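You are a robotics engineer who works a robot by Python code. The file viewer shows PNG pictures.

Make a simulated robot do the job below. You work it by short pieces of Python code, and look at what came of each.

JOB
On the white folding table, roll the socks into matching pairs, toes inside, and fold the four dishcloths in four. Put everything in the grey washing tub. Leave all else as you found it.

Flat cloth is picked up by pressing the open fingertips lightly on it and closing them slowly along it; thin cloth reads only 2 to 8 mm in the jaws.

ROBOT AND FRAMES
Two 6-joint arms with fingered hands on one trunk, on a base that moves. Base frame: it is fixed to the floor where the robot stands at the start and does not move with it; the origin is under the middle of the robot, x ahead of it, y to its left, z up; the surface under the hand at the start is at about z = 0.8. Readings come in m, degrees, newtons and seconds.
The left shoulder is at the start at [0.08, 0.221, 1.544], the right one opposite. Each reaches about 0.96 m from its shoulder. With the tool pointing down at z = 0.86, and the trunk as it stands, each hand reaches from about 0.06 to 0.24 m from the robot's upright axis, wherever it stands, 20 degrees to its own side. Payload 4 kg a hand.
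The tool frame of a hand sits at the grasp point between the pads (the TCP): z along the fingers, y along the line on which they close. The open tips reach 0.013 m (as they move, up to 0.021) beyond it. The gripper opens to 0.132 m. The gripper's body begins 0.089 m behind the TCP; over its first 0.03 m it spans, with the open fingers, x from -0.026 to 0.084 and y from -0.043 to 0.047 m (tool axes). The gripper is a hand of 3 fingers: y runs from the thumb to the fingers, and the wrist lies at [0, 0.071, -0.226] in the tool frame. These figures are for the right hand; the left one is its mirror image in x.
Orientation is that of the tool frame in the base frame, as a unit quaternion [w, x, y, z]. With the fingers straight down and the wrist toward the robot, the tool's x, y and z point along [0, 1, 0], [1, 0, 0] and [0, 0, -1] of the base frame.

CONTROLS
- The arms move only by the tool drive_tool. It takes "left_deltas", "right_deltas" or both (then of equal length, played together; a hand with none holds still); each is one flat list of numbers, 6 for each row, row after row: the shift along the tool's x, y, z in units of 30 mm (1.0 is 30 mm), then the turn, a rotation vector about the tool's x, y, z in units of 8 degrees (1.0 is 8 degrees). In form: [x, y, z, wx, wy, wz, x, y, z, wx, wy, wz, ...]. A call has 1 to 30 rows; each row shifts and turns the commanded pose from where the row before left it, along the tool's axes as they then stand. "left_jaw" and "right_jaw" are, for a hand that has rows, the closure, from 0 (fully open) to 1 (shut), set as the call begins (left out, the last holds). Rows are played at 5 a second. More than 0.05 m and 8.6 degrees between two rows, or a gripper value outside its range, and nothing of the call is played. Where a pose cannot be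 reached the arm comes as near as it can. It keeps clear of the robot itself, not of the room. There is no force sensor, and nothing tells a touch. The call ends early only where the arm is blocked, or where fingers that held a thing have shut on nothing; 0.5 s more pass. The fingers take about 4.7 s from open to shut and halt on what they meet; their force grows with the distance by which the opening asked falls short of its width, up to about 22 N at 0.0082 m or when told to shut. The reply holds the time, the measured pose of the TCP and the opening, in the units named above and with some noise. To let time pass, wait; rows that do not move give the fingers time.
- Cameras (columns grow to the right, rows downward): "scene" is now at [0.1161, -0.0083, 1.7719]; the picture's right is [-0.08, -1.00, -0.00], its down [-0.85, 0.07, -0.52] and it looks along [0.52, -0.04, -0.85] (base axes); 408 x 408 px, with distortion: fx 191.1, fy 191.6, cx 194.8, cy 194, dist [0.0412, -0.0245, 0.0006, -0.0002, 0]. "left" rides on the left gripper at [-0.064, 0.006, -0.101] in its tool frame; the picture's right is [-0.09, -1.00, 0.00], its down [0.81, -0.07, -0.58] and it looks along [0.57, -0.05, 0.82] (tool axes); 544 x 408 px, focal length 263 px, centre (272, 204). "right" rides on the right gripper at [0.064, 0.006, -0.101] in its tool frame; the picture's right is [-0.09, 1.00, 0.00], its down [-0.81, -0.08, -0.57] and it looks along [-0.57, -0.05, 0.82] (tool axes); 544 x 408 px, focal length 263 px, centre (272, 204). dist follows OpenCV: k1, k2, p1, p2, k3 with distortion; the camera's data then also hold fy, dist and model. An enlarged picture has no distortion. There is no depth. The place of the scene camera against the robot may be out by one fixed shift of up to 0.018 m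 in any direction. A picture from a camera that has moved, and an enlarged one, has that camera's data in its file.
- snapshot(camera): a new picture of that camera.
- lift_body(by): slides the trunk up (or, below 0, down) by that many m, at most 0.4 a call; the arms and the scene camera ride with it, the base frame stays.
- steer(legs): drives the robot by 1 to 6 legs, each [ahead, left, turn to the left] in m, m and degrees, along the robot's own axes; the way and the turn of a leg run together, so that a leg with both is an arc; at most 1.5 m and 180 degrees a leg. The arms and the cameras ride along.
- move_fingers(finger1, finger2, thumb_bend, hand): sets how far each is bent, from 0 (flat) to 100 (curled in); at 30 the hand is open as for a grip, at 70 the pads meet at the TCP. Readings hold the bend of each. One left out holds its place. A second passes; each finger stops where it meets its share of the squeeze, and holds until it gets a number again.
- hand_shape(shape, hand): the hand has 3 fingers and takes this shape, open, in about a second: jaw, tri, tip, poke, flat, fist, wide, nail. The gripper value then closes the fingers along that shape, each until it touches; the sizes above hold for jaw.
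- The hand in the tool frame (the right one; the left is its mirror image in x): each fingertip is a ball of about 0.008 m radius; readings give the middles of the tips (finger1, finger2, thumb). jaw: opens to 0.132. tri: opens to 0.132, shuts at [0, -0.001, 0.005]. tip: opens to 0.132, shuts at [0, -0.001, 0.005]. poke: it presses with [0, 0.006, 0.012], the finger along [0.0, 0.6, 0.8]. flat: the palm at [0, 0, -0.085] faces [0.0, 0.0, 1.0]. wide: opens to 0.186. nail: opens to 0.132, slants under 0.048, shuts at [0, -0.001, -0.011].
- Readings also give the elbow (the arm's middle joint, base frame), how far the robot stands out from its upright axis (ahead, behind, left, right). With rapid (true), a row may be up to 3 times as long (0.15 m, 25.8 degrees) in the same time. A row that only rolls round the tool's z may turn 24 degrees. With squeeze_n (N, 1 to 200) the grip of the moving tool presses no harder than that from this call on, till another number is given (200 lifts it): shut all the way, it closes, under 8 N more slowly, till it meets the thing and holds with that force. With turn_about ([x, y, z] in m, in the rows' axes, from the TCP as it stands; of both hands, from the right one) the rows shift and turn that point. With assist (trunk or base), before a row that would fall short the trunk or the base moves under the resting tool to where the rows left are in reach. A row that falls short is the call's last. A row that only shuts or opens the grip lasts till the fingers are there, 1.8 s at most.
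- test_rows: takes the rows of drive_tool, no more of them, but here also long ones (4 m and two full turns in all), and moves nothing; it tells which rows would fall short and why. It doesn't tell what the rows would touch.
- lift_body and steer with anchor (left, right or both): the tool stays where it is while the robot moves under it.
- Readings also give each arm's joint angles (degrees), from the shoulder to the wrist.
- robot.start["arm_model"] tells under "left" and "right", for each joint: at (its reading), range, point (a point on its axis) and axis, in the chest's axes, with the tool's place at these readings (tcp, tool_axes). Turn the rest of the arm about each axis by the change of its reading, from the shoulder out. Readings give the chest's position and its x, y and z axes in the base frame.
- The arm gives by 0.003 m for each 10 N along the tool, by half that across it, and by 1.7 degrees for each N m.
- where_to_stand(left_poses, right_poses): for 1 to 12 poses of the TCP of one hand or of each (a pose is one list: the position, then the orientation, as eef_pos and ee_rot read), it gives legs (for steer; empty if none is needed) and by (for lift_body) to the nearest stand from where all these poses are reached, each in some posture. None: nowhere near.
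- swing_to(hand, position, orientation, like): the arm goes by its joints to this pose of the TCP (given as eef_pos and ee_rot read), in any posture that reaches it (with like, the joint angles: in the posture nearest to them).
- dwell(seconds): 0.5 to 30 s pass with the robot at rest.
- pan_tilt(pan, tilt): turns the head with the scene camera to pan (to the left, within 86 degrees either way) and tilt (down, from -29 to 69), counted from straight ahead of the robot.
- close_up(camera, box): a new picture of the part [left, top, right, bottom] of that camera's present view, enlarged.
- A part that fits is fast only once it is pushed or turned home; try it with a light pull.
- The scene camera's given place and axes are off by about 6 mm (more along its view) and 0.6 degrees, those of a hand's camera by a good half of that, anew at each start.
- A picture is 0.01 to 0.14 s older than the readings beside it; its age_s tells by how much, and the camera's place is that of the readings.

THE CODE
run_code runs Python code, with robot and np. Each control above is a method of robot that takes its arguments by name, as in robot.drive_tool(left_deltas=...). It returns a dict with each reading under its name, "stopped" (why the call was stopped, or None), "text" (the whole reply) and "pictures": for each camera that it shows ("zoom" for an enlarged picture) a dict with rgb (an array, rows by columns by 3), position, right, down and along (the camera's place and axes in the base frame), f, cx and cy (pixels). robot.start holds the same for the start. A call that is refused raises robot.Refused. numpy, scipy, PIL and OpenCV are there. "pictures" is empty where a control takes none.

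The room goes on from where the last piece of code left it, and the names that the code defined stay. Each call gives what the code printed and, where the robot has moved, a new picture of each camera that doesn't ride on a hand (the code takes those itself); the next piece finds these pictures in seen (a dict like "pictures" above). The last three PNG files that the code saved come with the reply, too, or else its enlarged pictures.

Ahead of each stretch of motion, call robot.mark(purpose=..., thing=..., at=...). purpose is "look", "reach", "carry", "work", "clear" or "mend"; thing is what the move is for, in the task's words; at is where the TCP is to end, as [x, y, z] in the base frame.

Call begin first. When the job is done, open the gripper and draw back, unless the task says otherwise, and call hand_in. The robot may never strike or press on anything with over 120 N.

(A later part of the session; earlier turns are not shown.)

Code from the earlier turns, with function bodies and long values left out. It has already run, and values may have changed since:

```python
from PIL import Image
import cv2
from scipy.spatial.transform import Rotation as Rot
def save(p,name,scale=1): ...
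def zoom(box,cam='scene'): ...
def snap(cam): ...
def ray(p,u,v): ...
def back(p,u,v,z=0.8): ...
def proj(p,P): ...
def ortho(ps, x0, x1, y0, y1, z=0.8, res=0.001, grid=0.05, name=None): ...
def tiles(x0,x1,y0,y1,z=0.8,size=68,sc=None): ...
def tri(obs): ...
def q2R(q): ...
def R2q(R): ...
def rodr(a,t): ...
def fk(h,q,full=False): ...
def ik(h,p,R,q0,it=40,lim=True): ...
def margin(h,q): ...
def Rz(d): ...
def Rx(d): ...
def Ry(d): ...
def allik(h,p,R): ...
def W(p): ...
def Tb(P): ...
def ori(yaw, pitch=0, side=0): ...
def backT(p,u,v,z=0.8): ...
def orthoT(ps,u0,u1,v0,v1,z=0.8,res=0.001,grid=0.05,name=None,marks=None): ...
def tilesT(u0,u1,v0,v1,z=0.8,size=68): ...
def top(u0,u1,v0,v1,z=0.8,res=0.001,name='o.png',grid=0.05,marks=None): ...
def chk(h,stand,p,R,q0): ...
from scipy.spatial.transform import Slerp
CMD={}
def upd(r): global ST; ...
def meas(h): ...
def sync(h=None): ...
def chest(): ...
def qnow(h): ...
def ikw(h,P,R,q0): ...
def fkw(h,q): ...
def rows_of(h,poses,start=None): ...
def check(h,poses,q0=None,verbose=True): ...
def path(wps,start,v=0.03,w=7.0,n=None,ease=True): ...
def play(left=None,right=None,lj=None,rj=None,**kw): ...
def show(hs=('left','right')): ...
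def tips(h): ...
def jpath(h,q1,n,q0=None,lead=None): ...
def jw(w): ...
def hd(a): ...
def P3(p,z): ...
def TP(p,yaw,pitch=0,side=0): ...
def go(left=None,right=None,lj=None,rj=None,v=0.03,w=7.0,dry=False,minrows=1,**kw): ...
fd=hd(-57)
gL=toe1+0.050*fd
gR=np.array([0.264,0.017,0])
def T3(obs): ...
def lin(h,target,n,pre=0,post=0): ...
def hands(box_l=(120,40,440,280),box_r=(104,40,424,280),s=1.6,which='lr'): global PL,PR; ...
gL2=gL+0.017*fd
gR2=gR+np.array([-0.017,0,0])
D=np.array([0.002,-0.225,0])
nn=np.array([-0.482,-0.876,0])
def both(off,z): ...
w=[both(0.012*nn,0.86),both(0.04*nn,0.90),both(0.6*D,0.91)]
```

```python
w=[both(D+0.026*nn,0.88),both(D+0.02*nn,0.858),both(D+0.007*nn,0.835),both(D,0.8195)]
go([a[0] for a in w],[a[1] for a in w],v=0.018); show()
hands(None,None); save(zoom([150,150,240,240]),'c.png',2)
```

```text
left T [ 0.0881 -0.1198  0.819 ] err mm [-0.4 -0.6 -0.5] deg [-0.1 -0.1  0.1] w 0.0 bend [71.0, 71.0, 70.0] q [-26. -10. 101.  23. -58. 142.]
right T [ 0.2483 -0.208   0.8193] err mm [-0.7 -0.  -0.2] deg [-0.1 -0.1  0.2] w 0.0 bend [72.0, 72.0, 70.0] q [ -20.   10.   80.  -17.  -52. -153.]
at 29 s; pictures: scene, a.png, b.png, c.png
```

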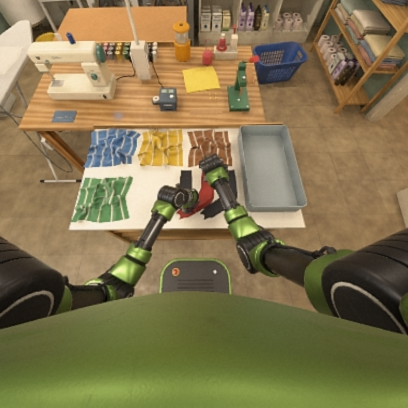

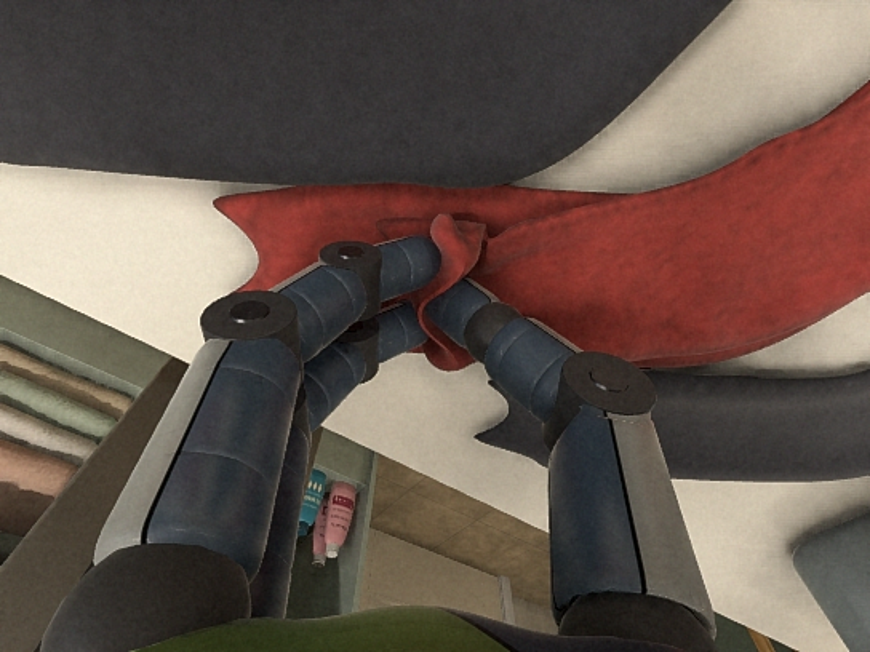

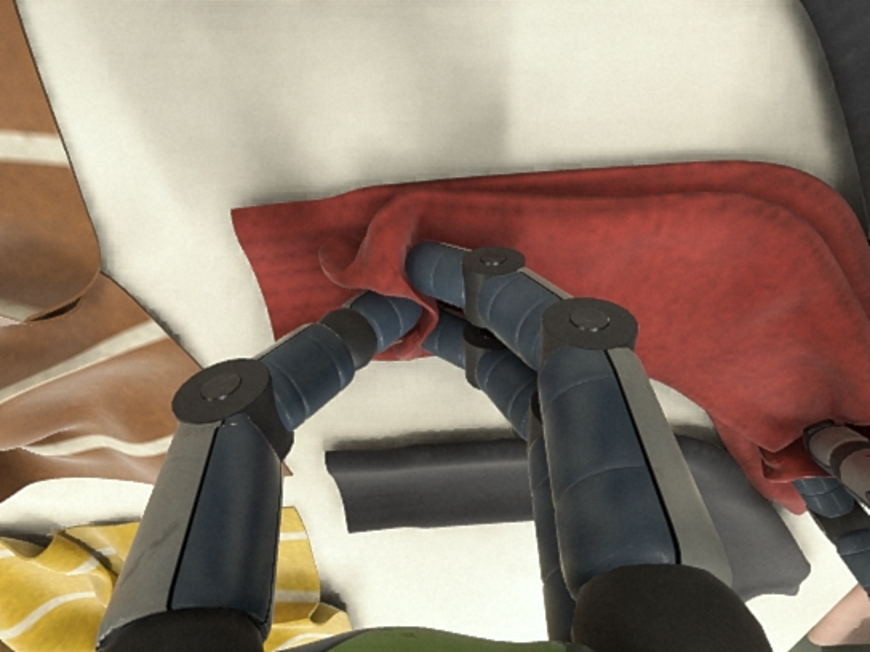

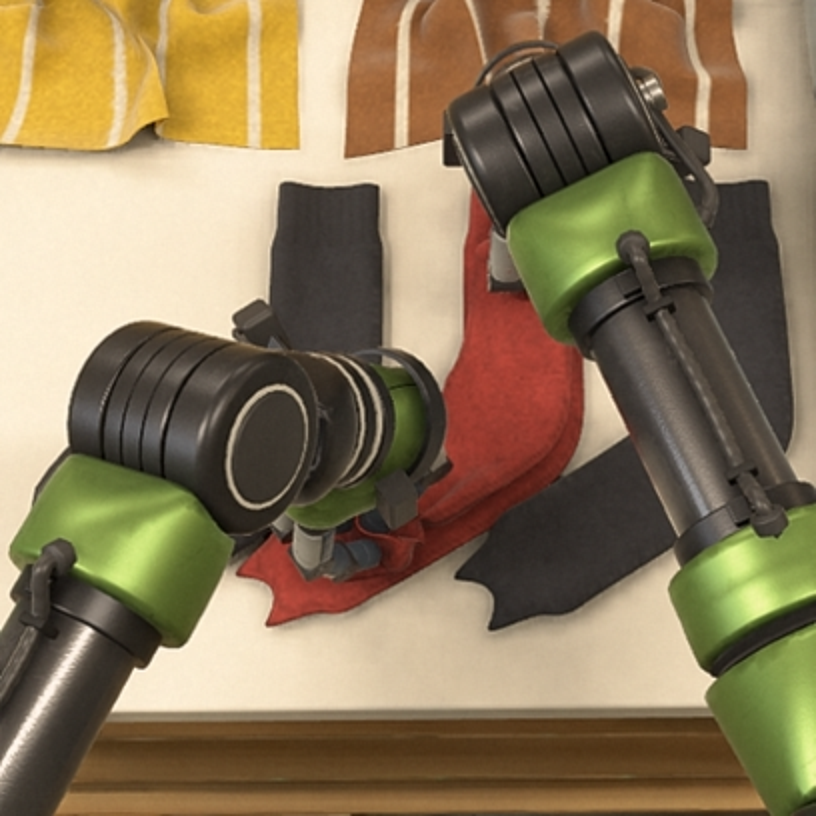

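```python
robot.mark(purpose='clear',thing='red sock',at=W(P3(gL+D,0.85)).tolist())
go([both(D,0.8165)[0]],[both(D,0.8165)[1]]); show()
play(lin('left',TP(P3(gL+D,0.8165),123),7,post=1),lin('right',TP(P3(gR+D,0.8165),180),7,post=1),lj=jw(0.04),rj=jw(0.04)); show()
hands()
```

```text
left T [ 0.0878 -0.12    0.8176] err mm [-0.7 -0.8  1.1] deg [ 0.  -0.1  0.1] w 0.0 bend [71.0, 71.0, 70.0] q [-26. -10. 101.  23. -58. 142.]
right T [ 0.2482 -0.2079  0.8182] err mm [-0.8  0.1  1.7] deg [-0.  -0.2  0.2] w 0.0 bend [72.0, 72.0, 70.0] q [ -20.   10.   79.  -17.  -52. -153.]
left T [ 0.0789 -0.1054  0.8163] err mm [-0.4 -0.5 -0.2] deg [ 0.  -0.1  0.1] w 0.0208 bend [65.0, 66.0, 64.0] q [-24. -12. 102.  24. -58. 140.]
right T [ 0.2655 -0.2082  0.8173] err mm [-0.5 -0.2  0.8] deg [-0.1 -0.1  0.2] w 0.0189 bend [66.0, 67.0, 65.0] q [ -20.   13.   76.  -16.  -51. -154.]
at 34 s; pictures: scene, a.png, b.png
```

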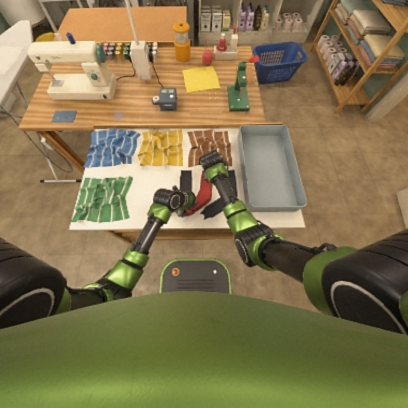

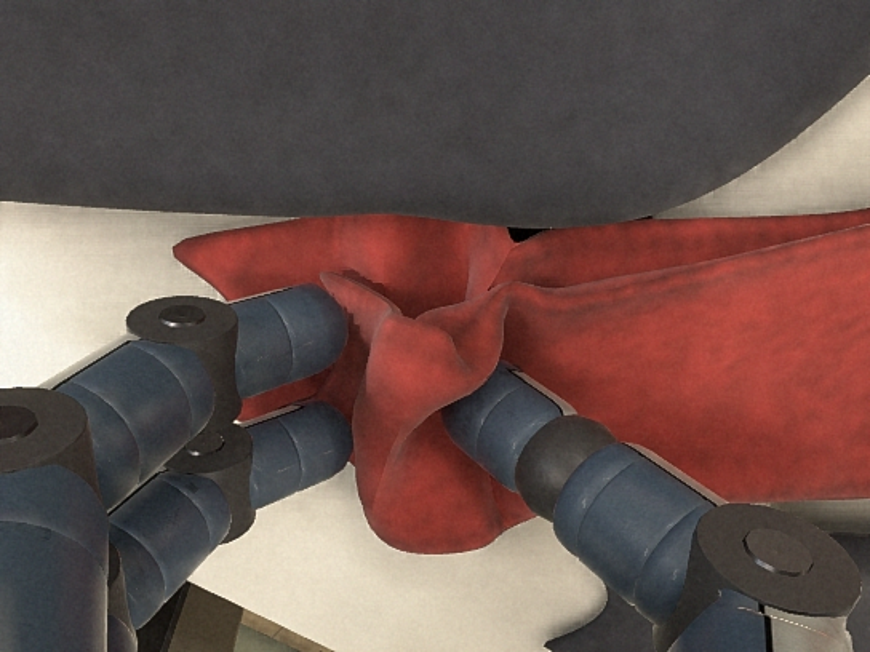

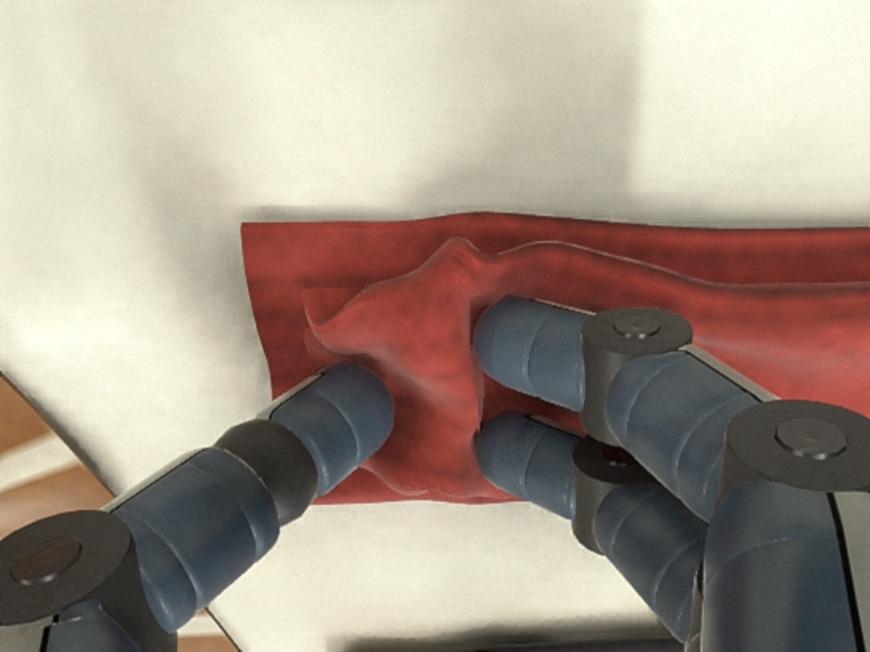

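```python
r=upd(robot.snapshot(camera='left')); print(r['text'][:1200]); hands()
```

```text
taken
at 36 s; pictures: a.png, b.png
```

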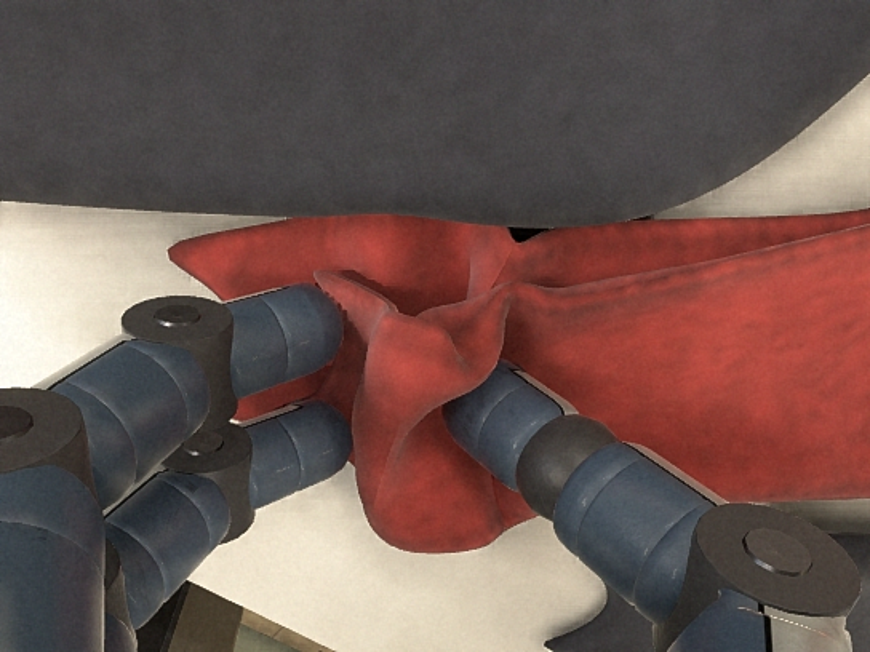

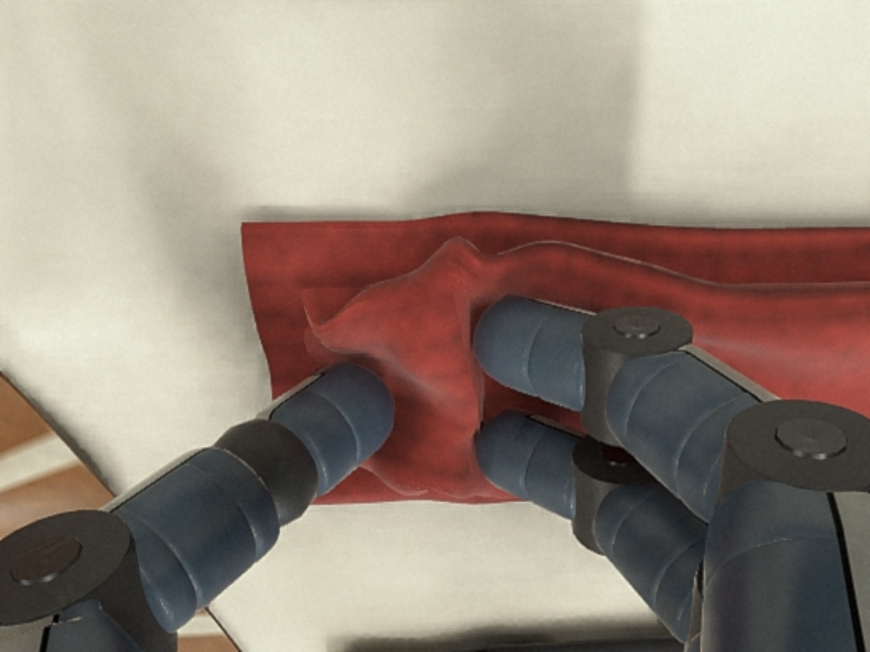

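```python
play(lin('left',TP(P3(gL+D,0.8195),123),1,post=3),lin('right',TP(P3(gR+D,0.8195),180),1,post=3)); show()
go([TP(P3(gL+D,0.85),123)],[TP(P3(gR+D,0.85),180)],v=0.015); show()
hands(None,None)
```

```text
left T [ 0.0785 -0.1053  0.8183] err mm [-0.7 -0.3 -1.2] deg [-0.1 -0.1  0.1] w 0.0206 bend [63.0, 65.0, 64.0] q [-24. -12. 103.  24. -58. 140.]
right T [ 0.2654 -0.2079  0.8194] err mm [-0.6  0.1 -0.1] deg [-0.1 -0.1  0.2] w 0.0156 bend [65.0, 66.0, 65.0] q [ -20.   12.   76.  -16.  -52. -154.]
left T [ 0.0791 -0.1055  0.8489] err mm [-0.1 -0.6 -1.1] deg [-0.1 -0.   0.1] w 0.038 bend [58.0, 58.0, 59.0] q [-24. -12. 108.  23. -63. 143.]
right T [ 0.2657 -0.208   0.8502] err mm [-0.3  0.   0.2] deg [-0.1 -0.1  0.2] w 0.0392 bend [58.0, 58.0, 58.0] q [ -20.   12.   82.  -15.  -57. -156.]
at 39 s; pictures: scene, a.png, b.png
```

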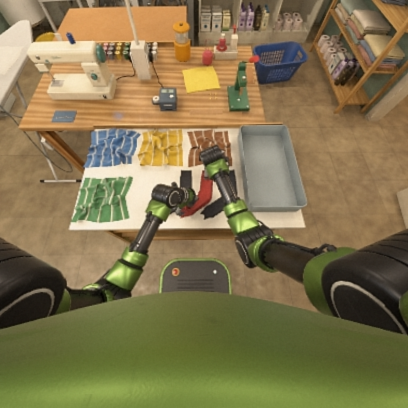

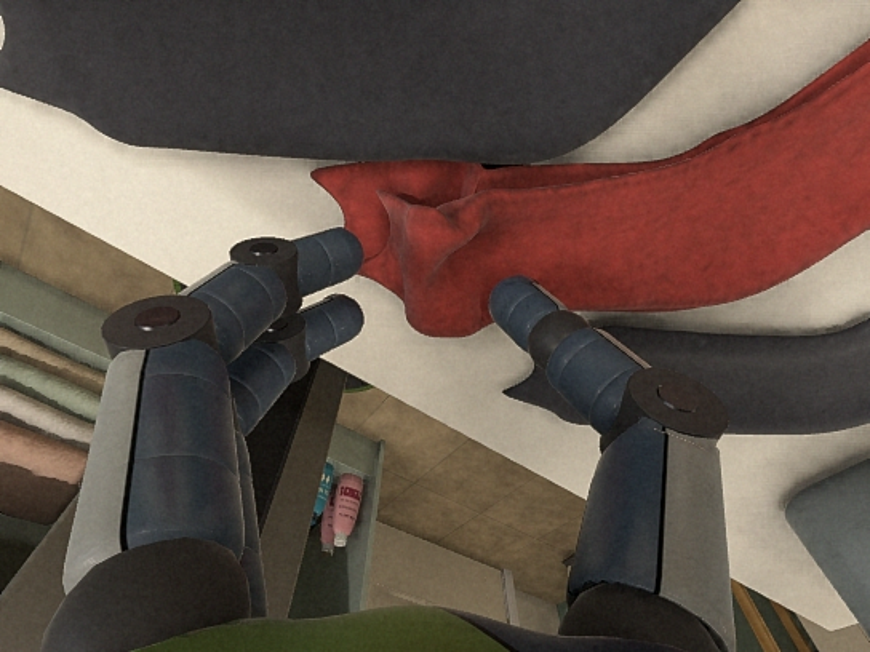

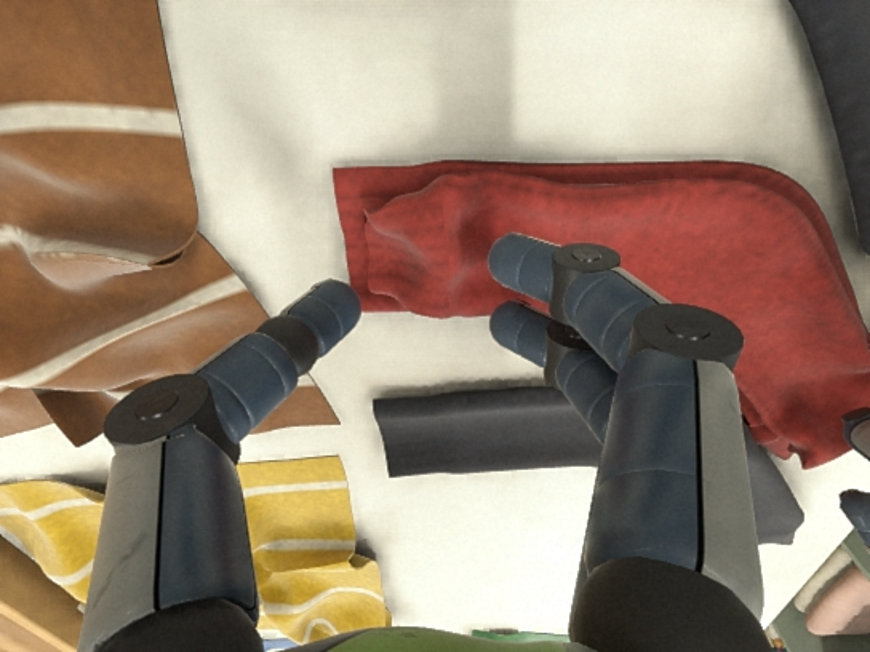

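```python
save(zoom([170,70,350,230],'left'),'a.png',1.8)
orthoT(PL,0.0,0.22,-0.26,-0.02,z=0.804,res=0.0003,grid=0.02,name='b.png',marks=tips('left'))
save(zoom([170,180,220,230]),'c.png',2)
```

```text
at 39 s; pictures: a.png, b.png, c.png
```

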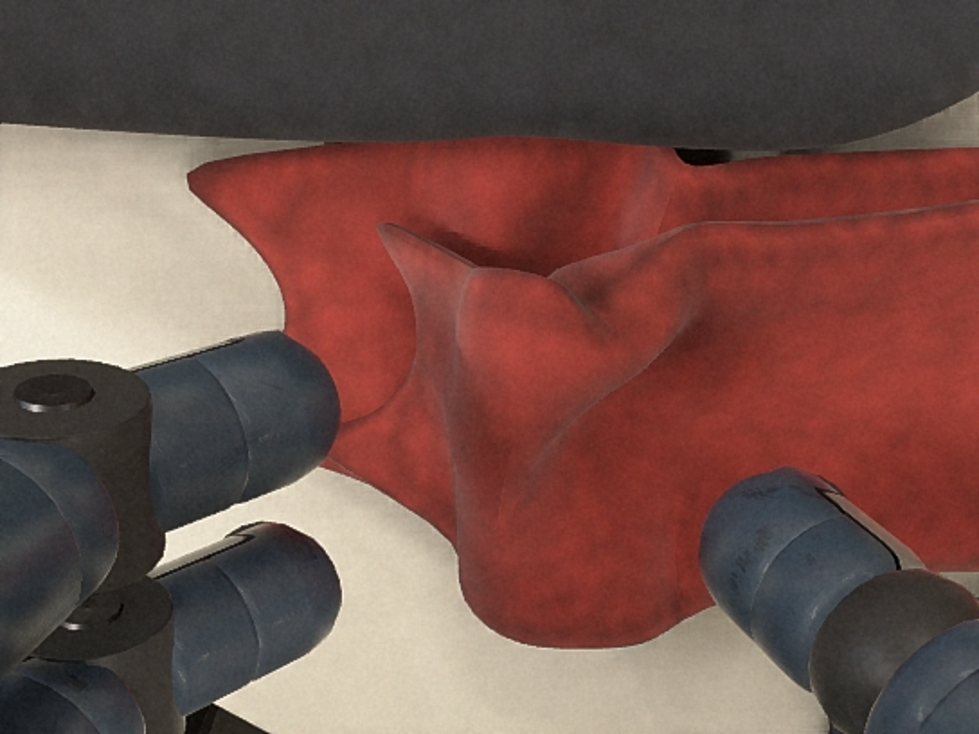

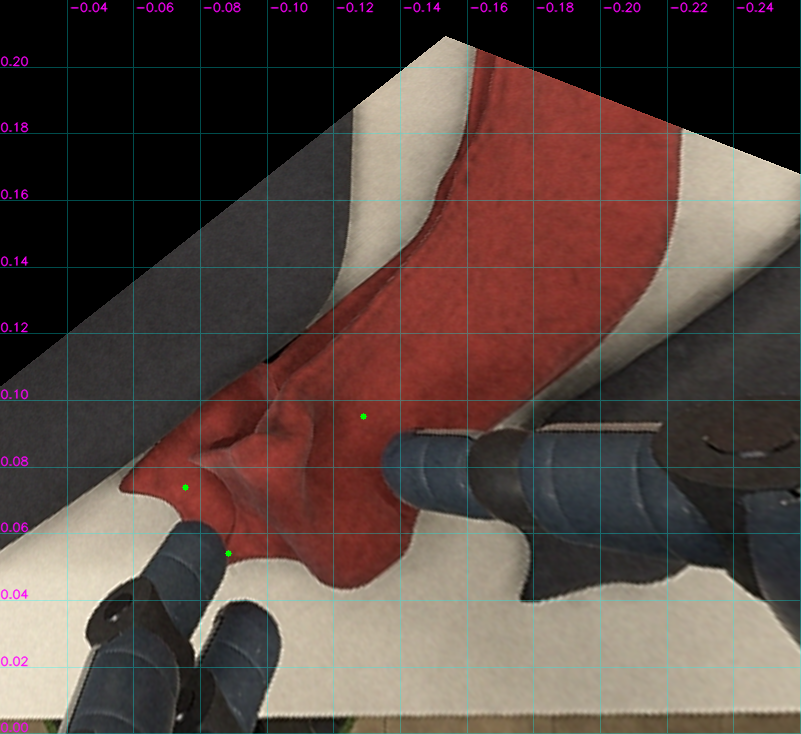

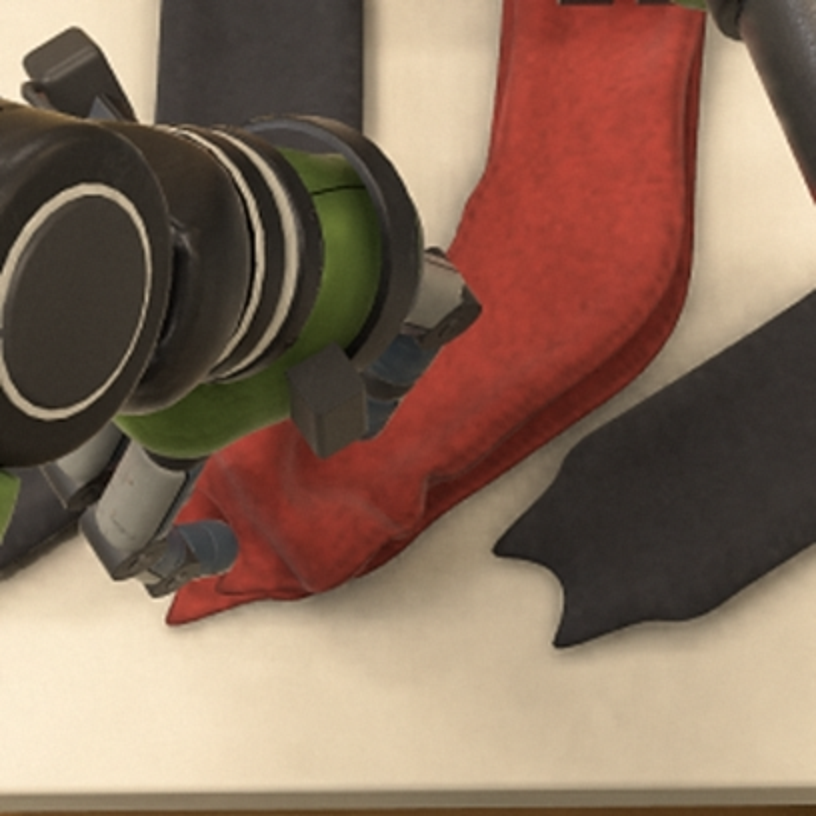

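```python
def cam_in_tool(p,h,pose=None):
    P,R=pose or meas(h); q=dict(p); q['position']=R.T@(p['position']-P)
    for k in('right','down','along'): q[k]=R.T@p[k]
    return q
CL=cam_in_tool(PL,'left'); CR=cam_in_tool(PR,'right'); print(CL['position'],CL['along'])
def onx(c,u,v,x):
    d=ray(c,u/1.6,v/1.6); return c['position']+d*(x-c['position'][0])/d[0]
for nm,pts in [('shut',[(410,262,-0.012),(350,251,-0.021),(250,312,-0.023),(610,373,-0.011),(490,330,-0.008)]),('0.04',[(332,256,-0.012),(263,248,-0.021),(157,318,-0.023),(678,398,-0.011),(555,335,-0.008)])]:
    print(nm,[onx(CL,*a) for a in pts])
print('open',[onx(CL,a[0]*1.6,a[1]*1.6,a[2]) for a in [(107,150,-0.012),(85,157,-0.021),(58,207,-0.023),(445,258,-0.011)]])
```

```text
[-0.0655  0.0064 -0.1011] [ 0.5723 -0.0535  0.8183]
shut [array([-0.012 ,  0.0085,  0.0058]), array([-0.021 ,  0.0225, -0.0091]), array([-0.023 ,  0.0345, -0.0403]), array([-0.011 , -0.0351, -0.0351]), array([-0.008 , -0.0122, -0.0186])]
0.04 [array([-0.012 ,  0.0301,  0.0055]), array([-0.021 ,  0.042 , -0.0114]), array([-0.023,  0.048, -0.044]), array([-0.011 , -0.0467, -0.0413]), array([-0.008 , -0.0282, -0.0186])]
open [array([-0.012 ,  0.074 ,  0.0069]), array([-0.021 ,  0.0666, -0.018 ]), array([-0.023 ,  0.0552, -0.0486]), array([-0.011 , -0.0517, -0.0448])]
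at 39 s; pictures: none, as the robot has not moved
```

```python
def prange(h,p,yaw,q0=None,side=0):
    out=[]
    q00=q0 if q0 is not None else qnow(h)
    qs,e=ikw(h,W(p),ori(yaw,0,side),q00)
    for sg in (1,-1):
        q=qs;last=None
        for pitch in range(0,91,5):
            q,e=ikw(h,W(p),ori(yaw,sg*pitch,side),q)
            if e>1e-3 or margin(h,q)<3: break
            last=sg*pitch
        out.append(last)
    return out
for p,yaw in [((0.07,-0.09,0.82),123),((0.10,-0.135,0.83),123),((0.14,-0.19,0.83),135),((0.14,-0.19,0.83),150),((0.2,-0.21,0.83),165),((0.2,-0.21,0.83),180),((0.27,-0.21,0.83),180)]:
    print(p,yaw,'left',prange('left',p,yaw),'right',prange('right',p,yaw))
```

```text
(0.07, -0.09, 0.82) 123 left [85, -70] right [30, -90]
(0.1, -0.135, 0.83) 123 left [85, -60] right [40, -90]
(0.14, -0.19, 0.83) 135 left [70, -10] right [65, -75]
(0.14, -0.19, 0.83) 150 left [None, None] right [75, -65]
(0.2, -0.21, 0.83) 165 left [None, None] right [80, -50]
(0.2, -0.21, 0.83) 180 left [None, None] right [85, -45]
(0.27, -0.21, 0.83) 180 left [None, None] right [75, -35]
at 39 s; pictures: none, as the robot has not moved
```

```python
Zs=zoom([170,180,220,230]); print('horn2',backT(Zs,168/2,626/2,0.802),'top horn2',backT(Zs,217/2,587/2,0.804))
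O=np.array([0.058,-0.066,0]); FA=-54; fd=hd(FA); fl=hd(FA+90)
def F(s,z,pitch=0,lat=0): return TP(P3(O+s*fd+lat*fl,z),FA+180,pitch)
robot.mark(purpose='reach',thing='toes of the red socks',at=F(0.037,0.817)[0].tolist())
go([F(0.038,0.845),F(0.038,0.83)],[TP((0.25,-0.27,0.94),178),TP((0.20,-0.42,0.99),165)],lj=jw(0.034),v=0.03); show()
def markpic(p,pts,name,s=1.6,box=None):
    im=p['rgb'].copy(); im=cv2.resize(im,None,fx=s,fy=s,interpolation=cv2.INTER_CUBIC)
    for P in pts:
        u,v=proj(p,W(P))[0]; cv2.circle(im,(int((u+.5)*s),int((v+.5)*s)),4,(0,255,0),-1)
    Image.fromarray(im).save(name)
Zl=zoom([140,60,400,260],'left'); markpic(Zl,[P3(t,0.804) for t in tips('left')],'a.png')
```

```text
horn2 [ 0.0423 -0.0739  0.802 ] top horn2 [ 0.0534 -0.0878  0.804 ]
left T [ 0.0798 -0.0977  0.8292] err mm [-0.5 -0.9 -0.8] deg [0.  0.  0.2] w 0.0346 bend [60.0, 60.0, 60.0] q [-23. -12. 105.  22. -59. 143.]
right T [ 0.1995 -0.4211  0.9897] err mm [-0.5 -1.1 -0.3] deg [-0.1  0.1 -0.2] w 0.0393 bend [58.0, 58.0, 58.0] q [   6.    3.  118.   -6.  -80. -172.]
at 41 s; pictures: scene, a.png
```

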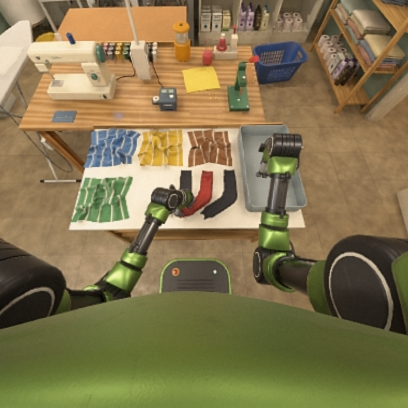

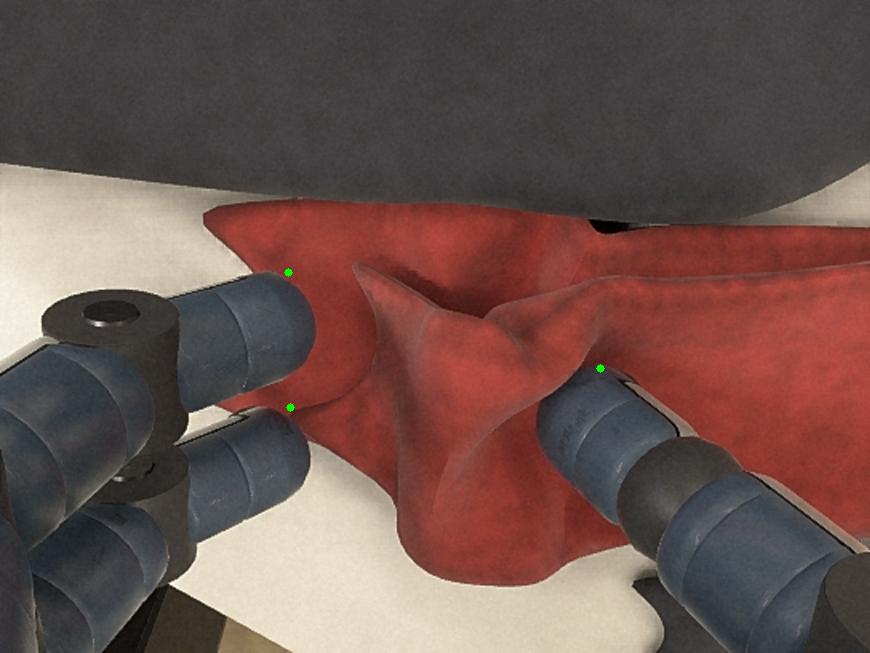

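```python
go([F(0.039,0.8152)],v=0.008); show(['left'])
play(lin('left',F(0.055,0.8152),6,post=2),lj=1); show(['left'])
hands((140,60,400,260),which='l')
```

```text
left T [ 0.081  -0.0985  0.8168] err mm [ 0.1 -1.   1.6] deg [ 0.2 -0.1  0.2] w 0.0345 bend [60.0, 59.0, 60.0] q [-23. -12. 103.  23. -57. 142.]
left T [ 0.0908 -0.1116  0.8173] err mm [ 0.4 -1.1  2.1] deg [ 0.1 -0.1  0.1] w 0.0 bend [70.0, 70.0, 69.0] q [-25. -10. 101.  22. -57. 144.]
at 44 s; pictures: scene, a.png
```

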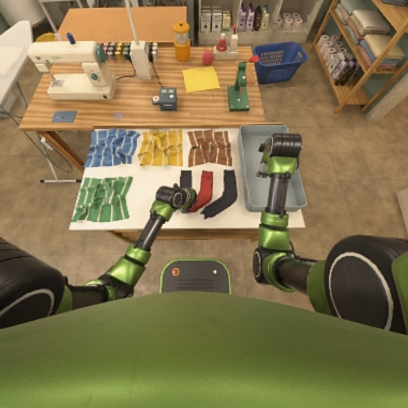

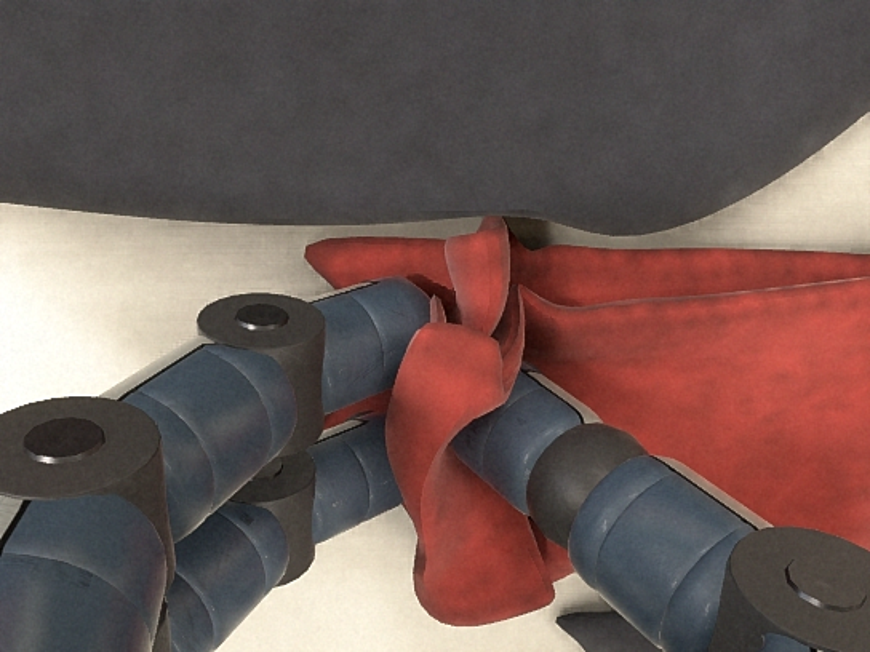

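```python
robot.mark(purpose='work',thing='roll the red socks from the toes',at=F(0.092,0.834)[0].tolist())
go([F(0.058,0.83,-12),F(0.07,0.84,-35),F(0.092,0.835,-58)],v=0.012,w=6); show(['left'])
hands(None,None); save(zoom([165,165,235,235]),'c.png',2)
```

```text
left T [ 0.1124 -0.1415  0.8339] err mm [ 0.3 -1.1 -1.1] deg [ 0.  -0.1  0.2] w 0.0 bend [71.0, 71.0, 69.0] q [-38.  36.  35.  -5. -87. 165.]
at 50 s; pictures: scene, a.png, b.png, c.png
```

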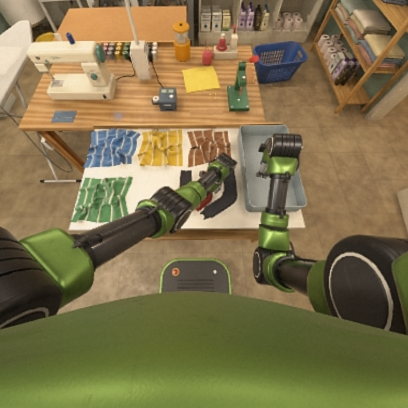

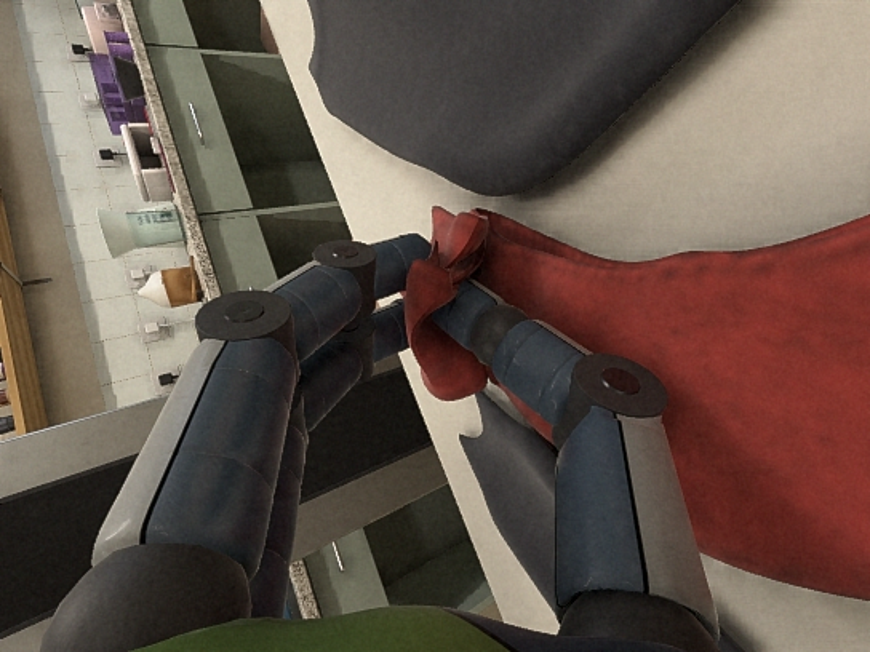

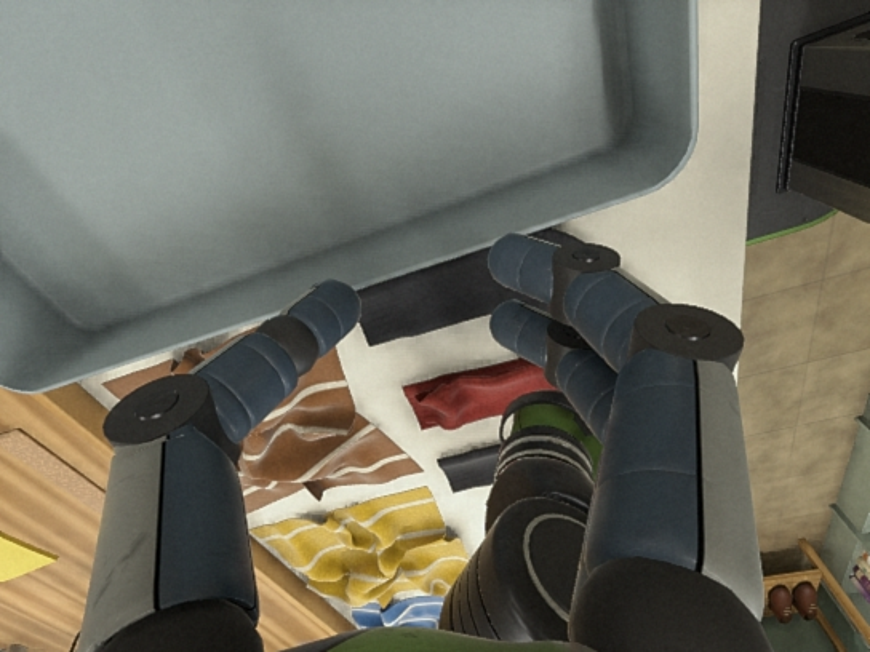

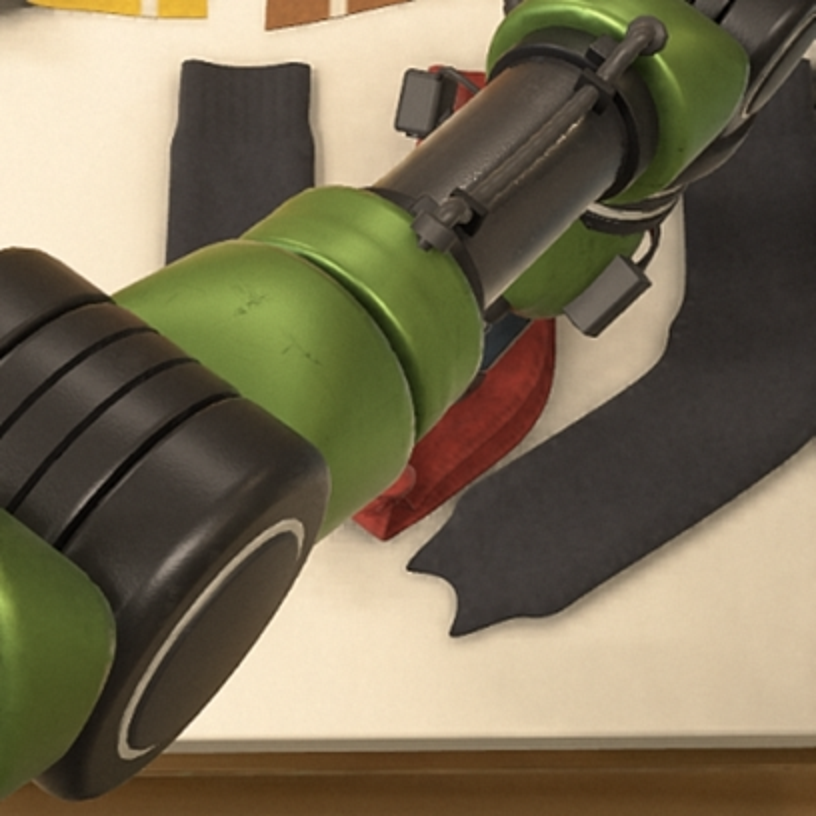

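```python
def SF(P): d=np.array(P)-P3(O,0); return np.array([d@fd,d@fl,P[2]])
Zs=zoom([165,165,235,235]); print('near fold',SF(backT(Zs,385/2,540/2,0.808)),'heel',SF(backT(Zs,555/2,340/2,0.803)))
for z in (0.805,0.815,0.825): print('far',SF(backT(PL,482/1.6,210/1.6,z)),'inner corner',SF(backT(PL,700/1.6,252/1.6,z)))
print([SF(t) for t in tips('left')])
save(zoom([220,100,380,270],'left'),'a.png',1.8); save(zoom([185,195,215,220]),'b.png',2)
```

```text
near fold [ 0.0848 -0.0404  0.808 ] heel [ 0.197  -0.0095  0.803 ]
far [0.0717 0.019  0.805 ] inner corner [0.1395 0.0342 0.805 ]
far [0.0835 0.0243 0.815 ] inner corner [0.1435 0.0377 0.815 ]
far [0.0954 0.0295 0.825 ] inner corner [0.1476 0.0412 0.825 ]
[array([0.0853, 0.012 , 0.8363]), array([ 0.0845, -0.0127,  0.8362]), array([ 0.0955, -0.0002,  0.8255])]
at 55 s; pictures: a.png, b.png
```

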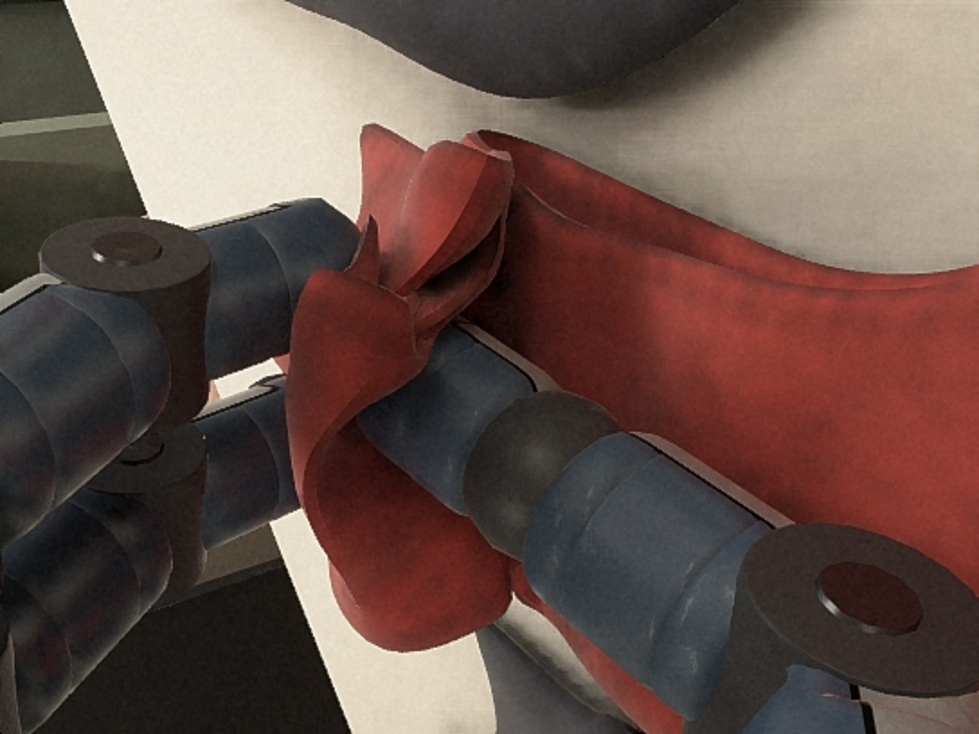

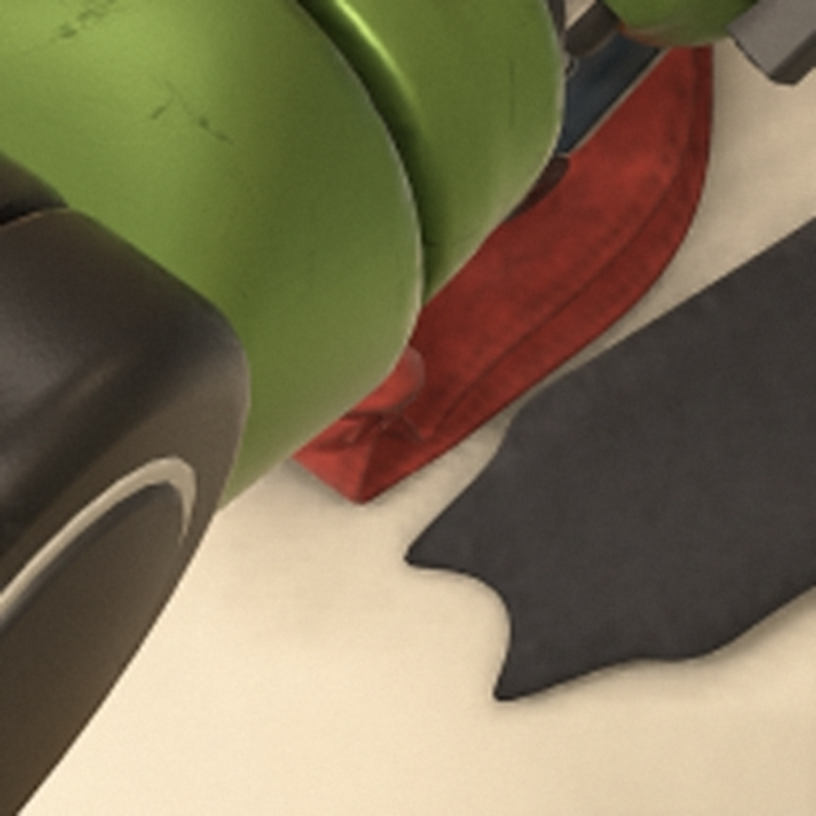

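```python
play(lin('left',F(0.098,0.837,-58),3,post=2),lj=jw(0.014)); show(['left'])
save(zoom([200,80,400,290],'left'),'b.png',1.6)
go([F(0.125,0.847,-52),F(0.135,0.868,-35)],v=0.012,w=6); show(['left'])
hands(None,which='l')
```

```text
left T [ 0.1159 -0.1457  0.8362] err mm [ 0.3 -0.5 -0.8] deg [ 0.  -0.2  0.1] w 0.0129 bend [67.0, 66.0, 66.0] q [-38.  37.  32.  -5. -86. 165.]
left T [ 0.1374 -0.1757  0.8672] err mm [ 0.  -0.5 -0.8] deg [-0.  -0.3  0.1] w 0.0137 bend [66.0, 66.0, 66.0] q [-37.  22.  70.   1. -88. 163.]
at 63 s; pictures: scene, b.png, a.png
```

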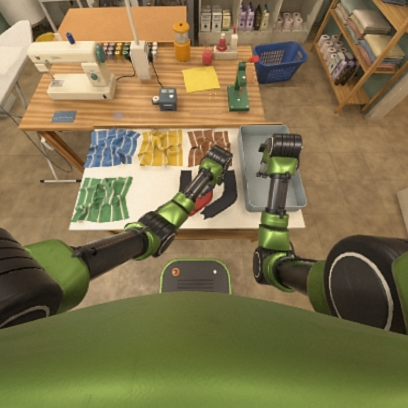

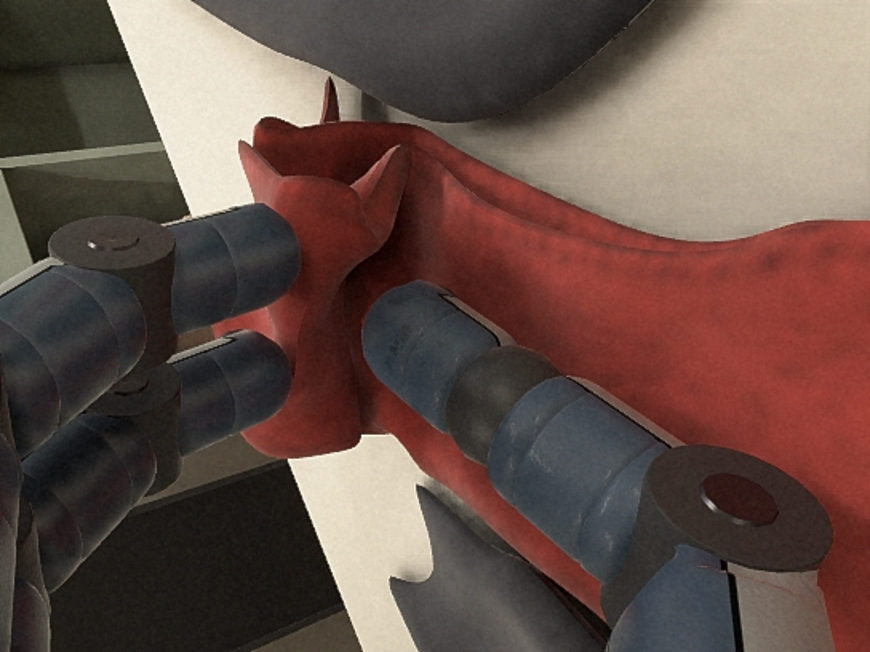

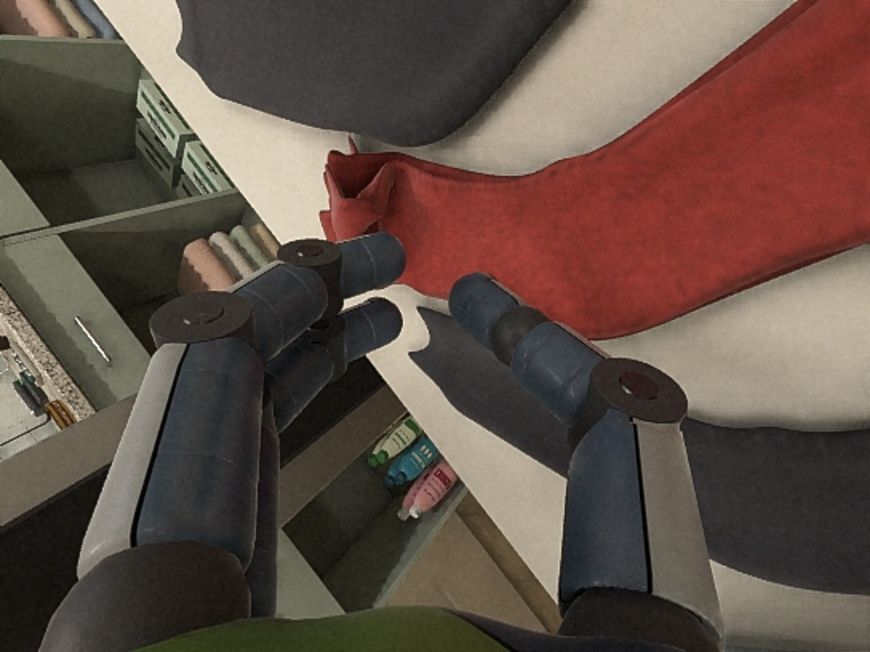

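```python
Zq=zoom([170,70,290,180],'left'); save(Zq,'b.png',1.6); PLq=PL
robot.mark(purpose='reach',thing='toes of the red socks',at=F(0.07,0.86)[0].tolist())
go([F(0.065,0.868,0)],lj=jw(0.045),v=0.02); show(['left'])
hands((150,50,400,240),which='l',s=1.8); save(zoom([175,185,215,225]),'c.png',2)
```

```text
left T [ 0.0966 -0.1188  0.8674] err mm [ 0.4 -0.2 -0.6] deg [-0.2 -0.1  0.3] w 0.0449 bend [56.0, 56.0, 56.0] q [-26.  -9. 108.  20. -65. 148.]
at 64 s; pictures: scene, b.png, a.png, c.png
```

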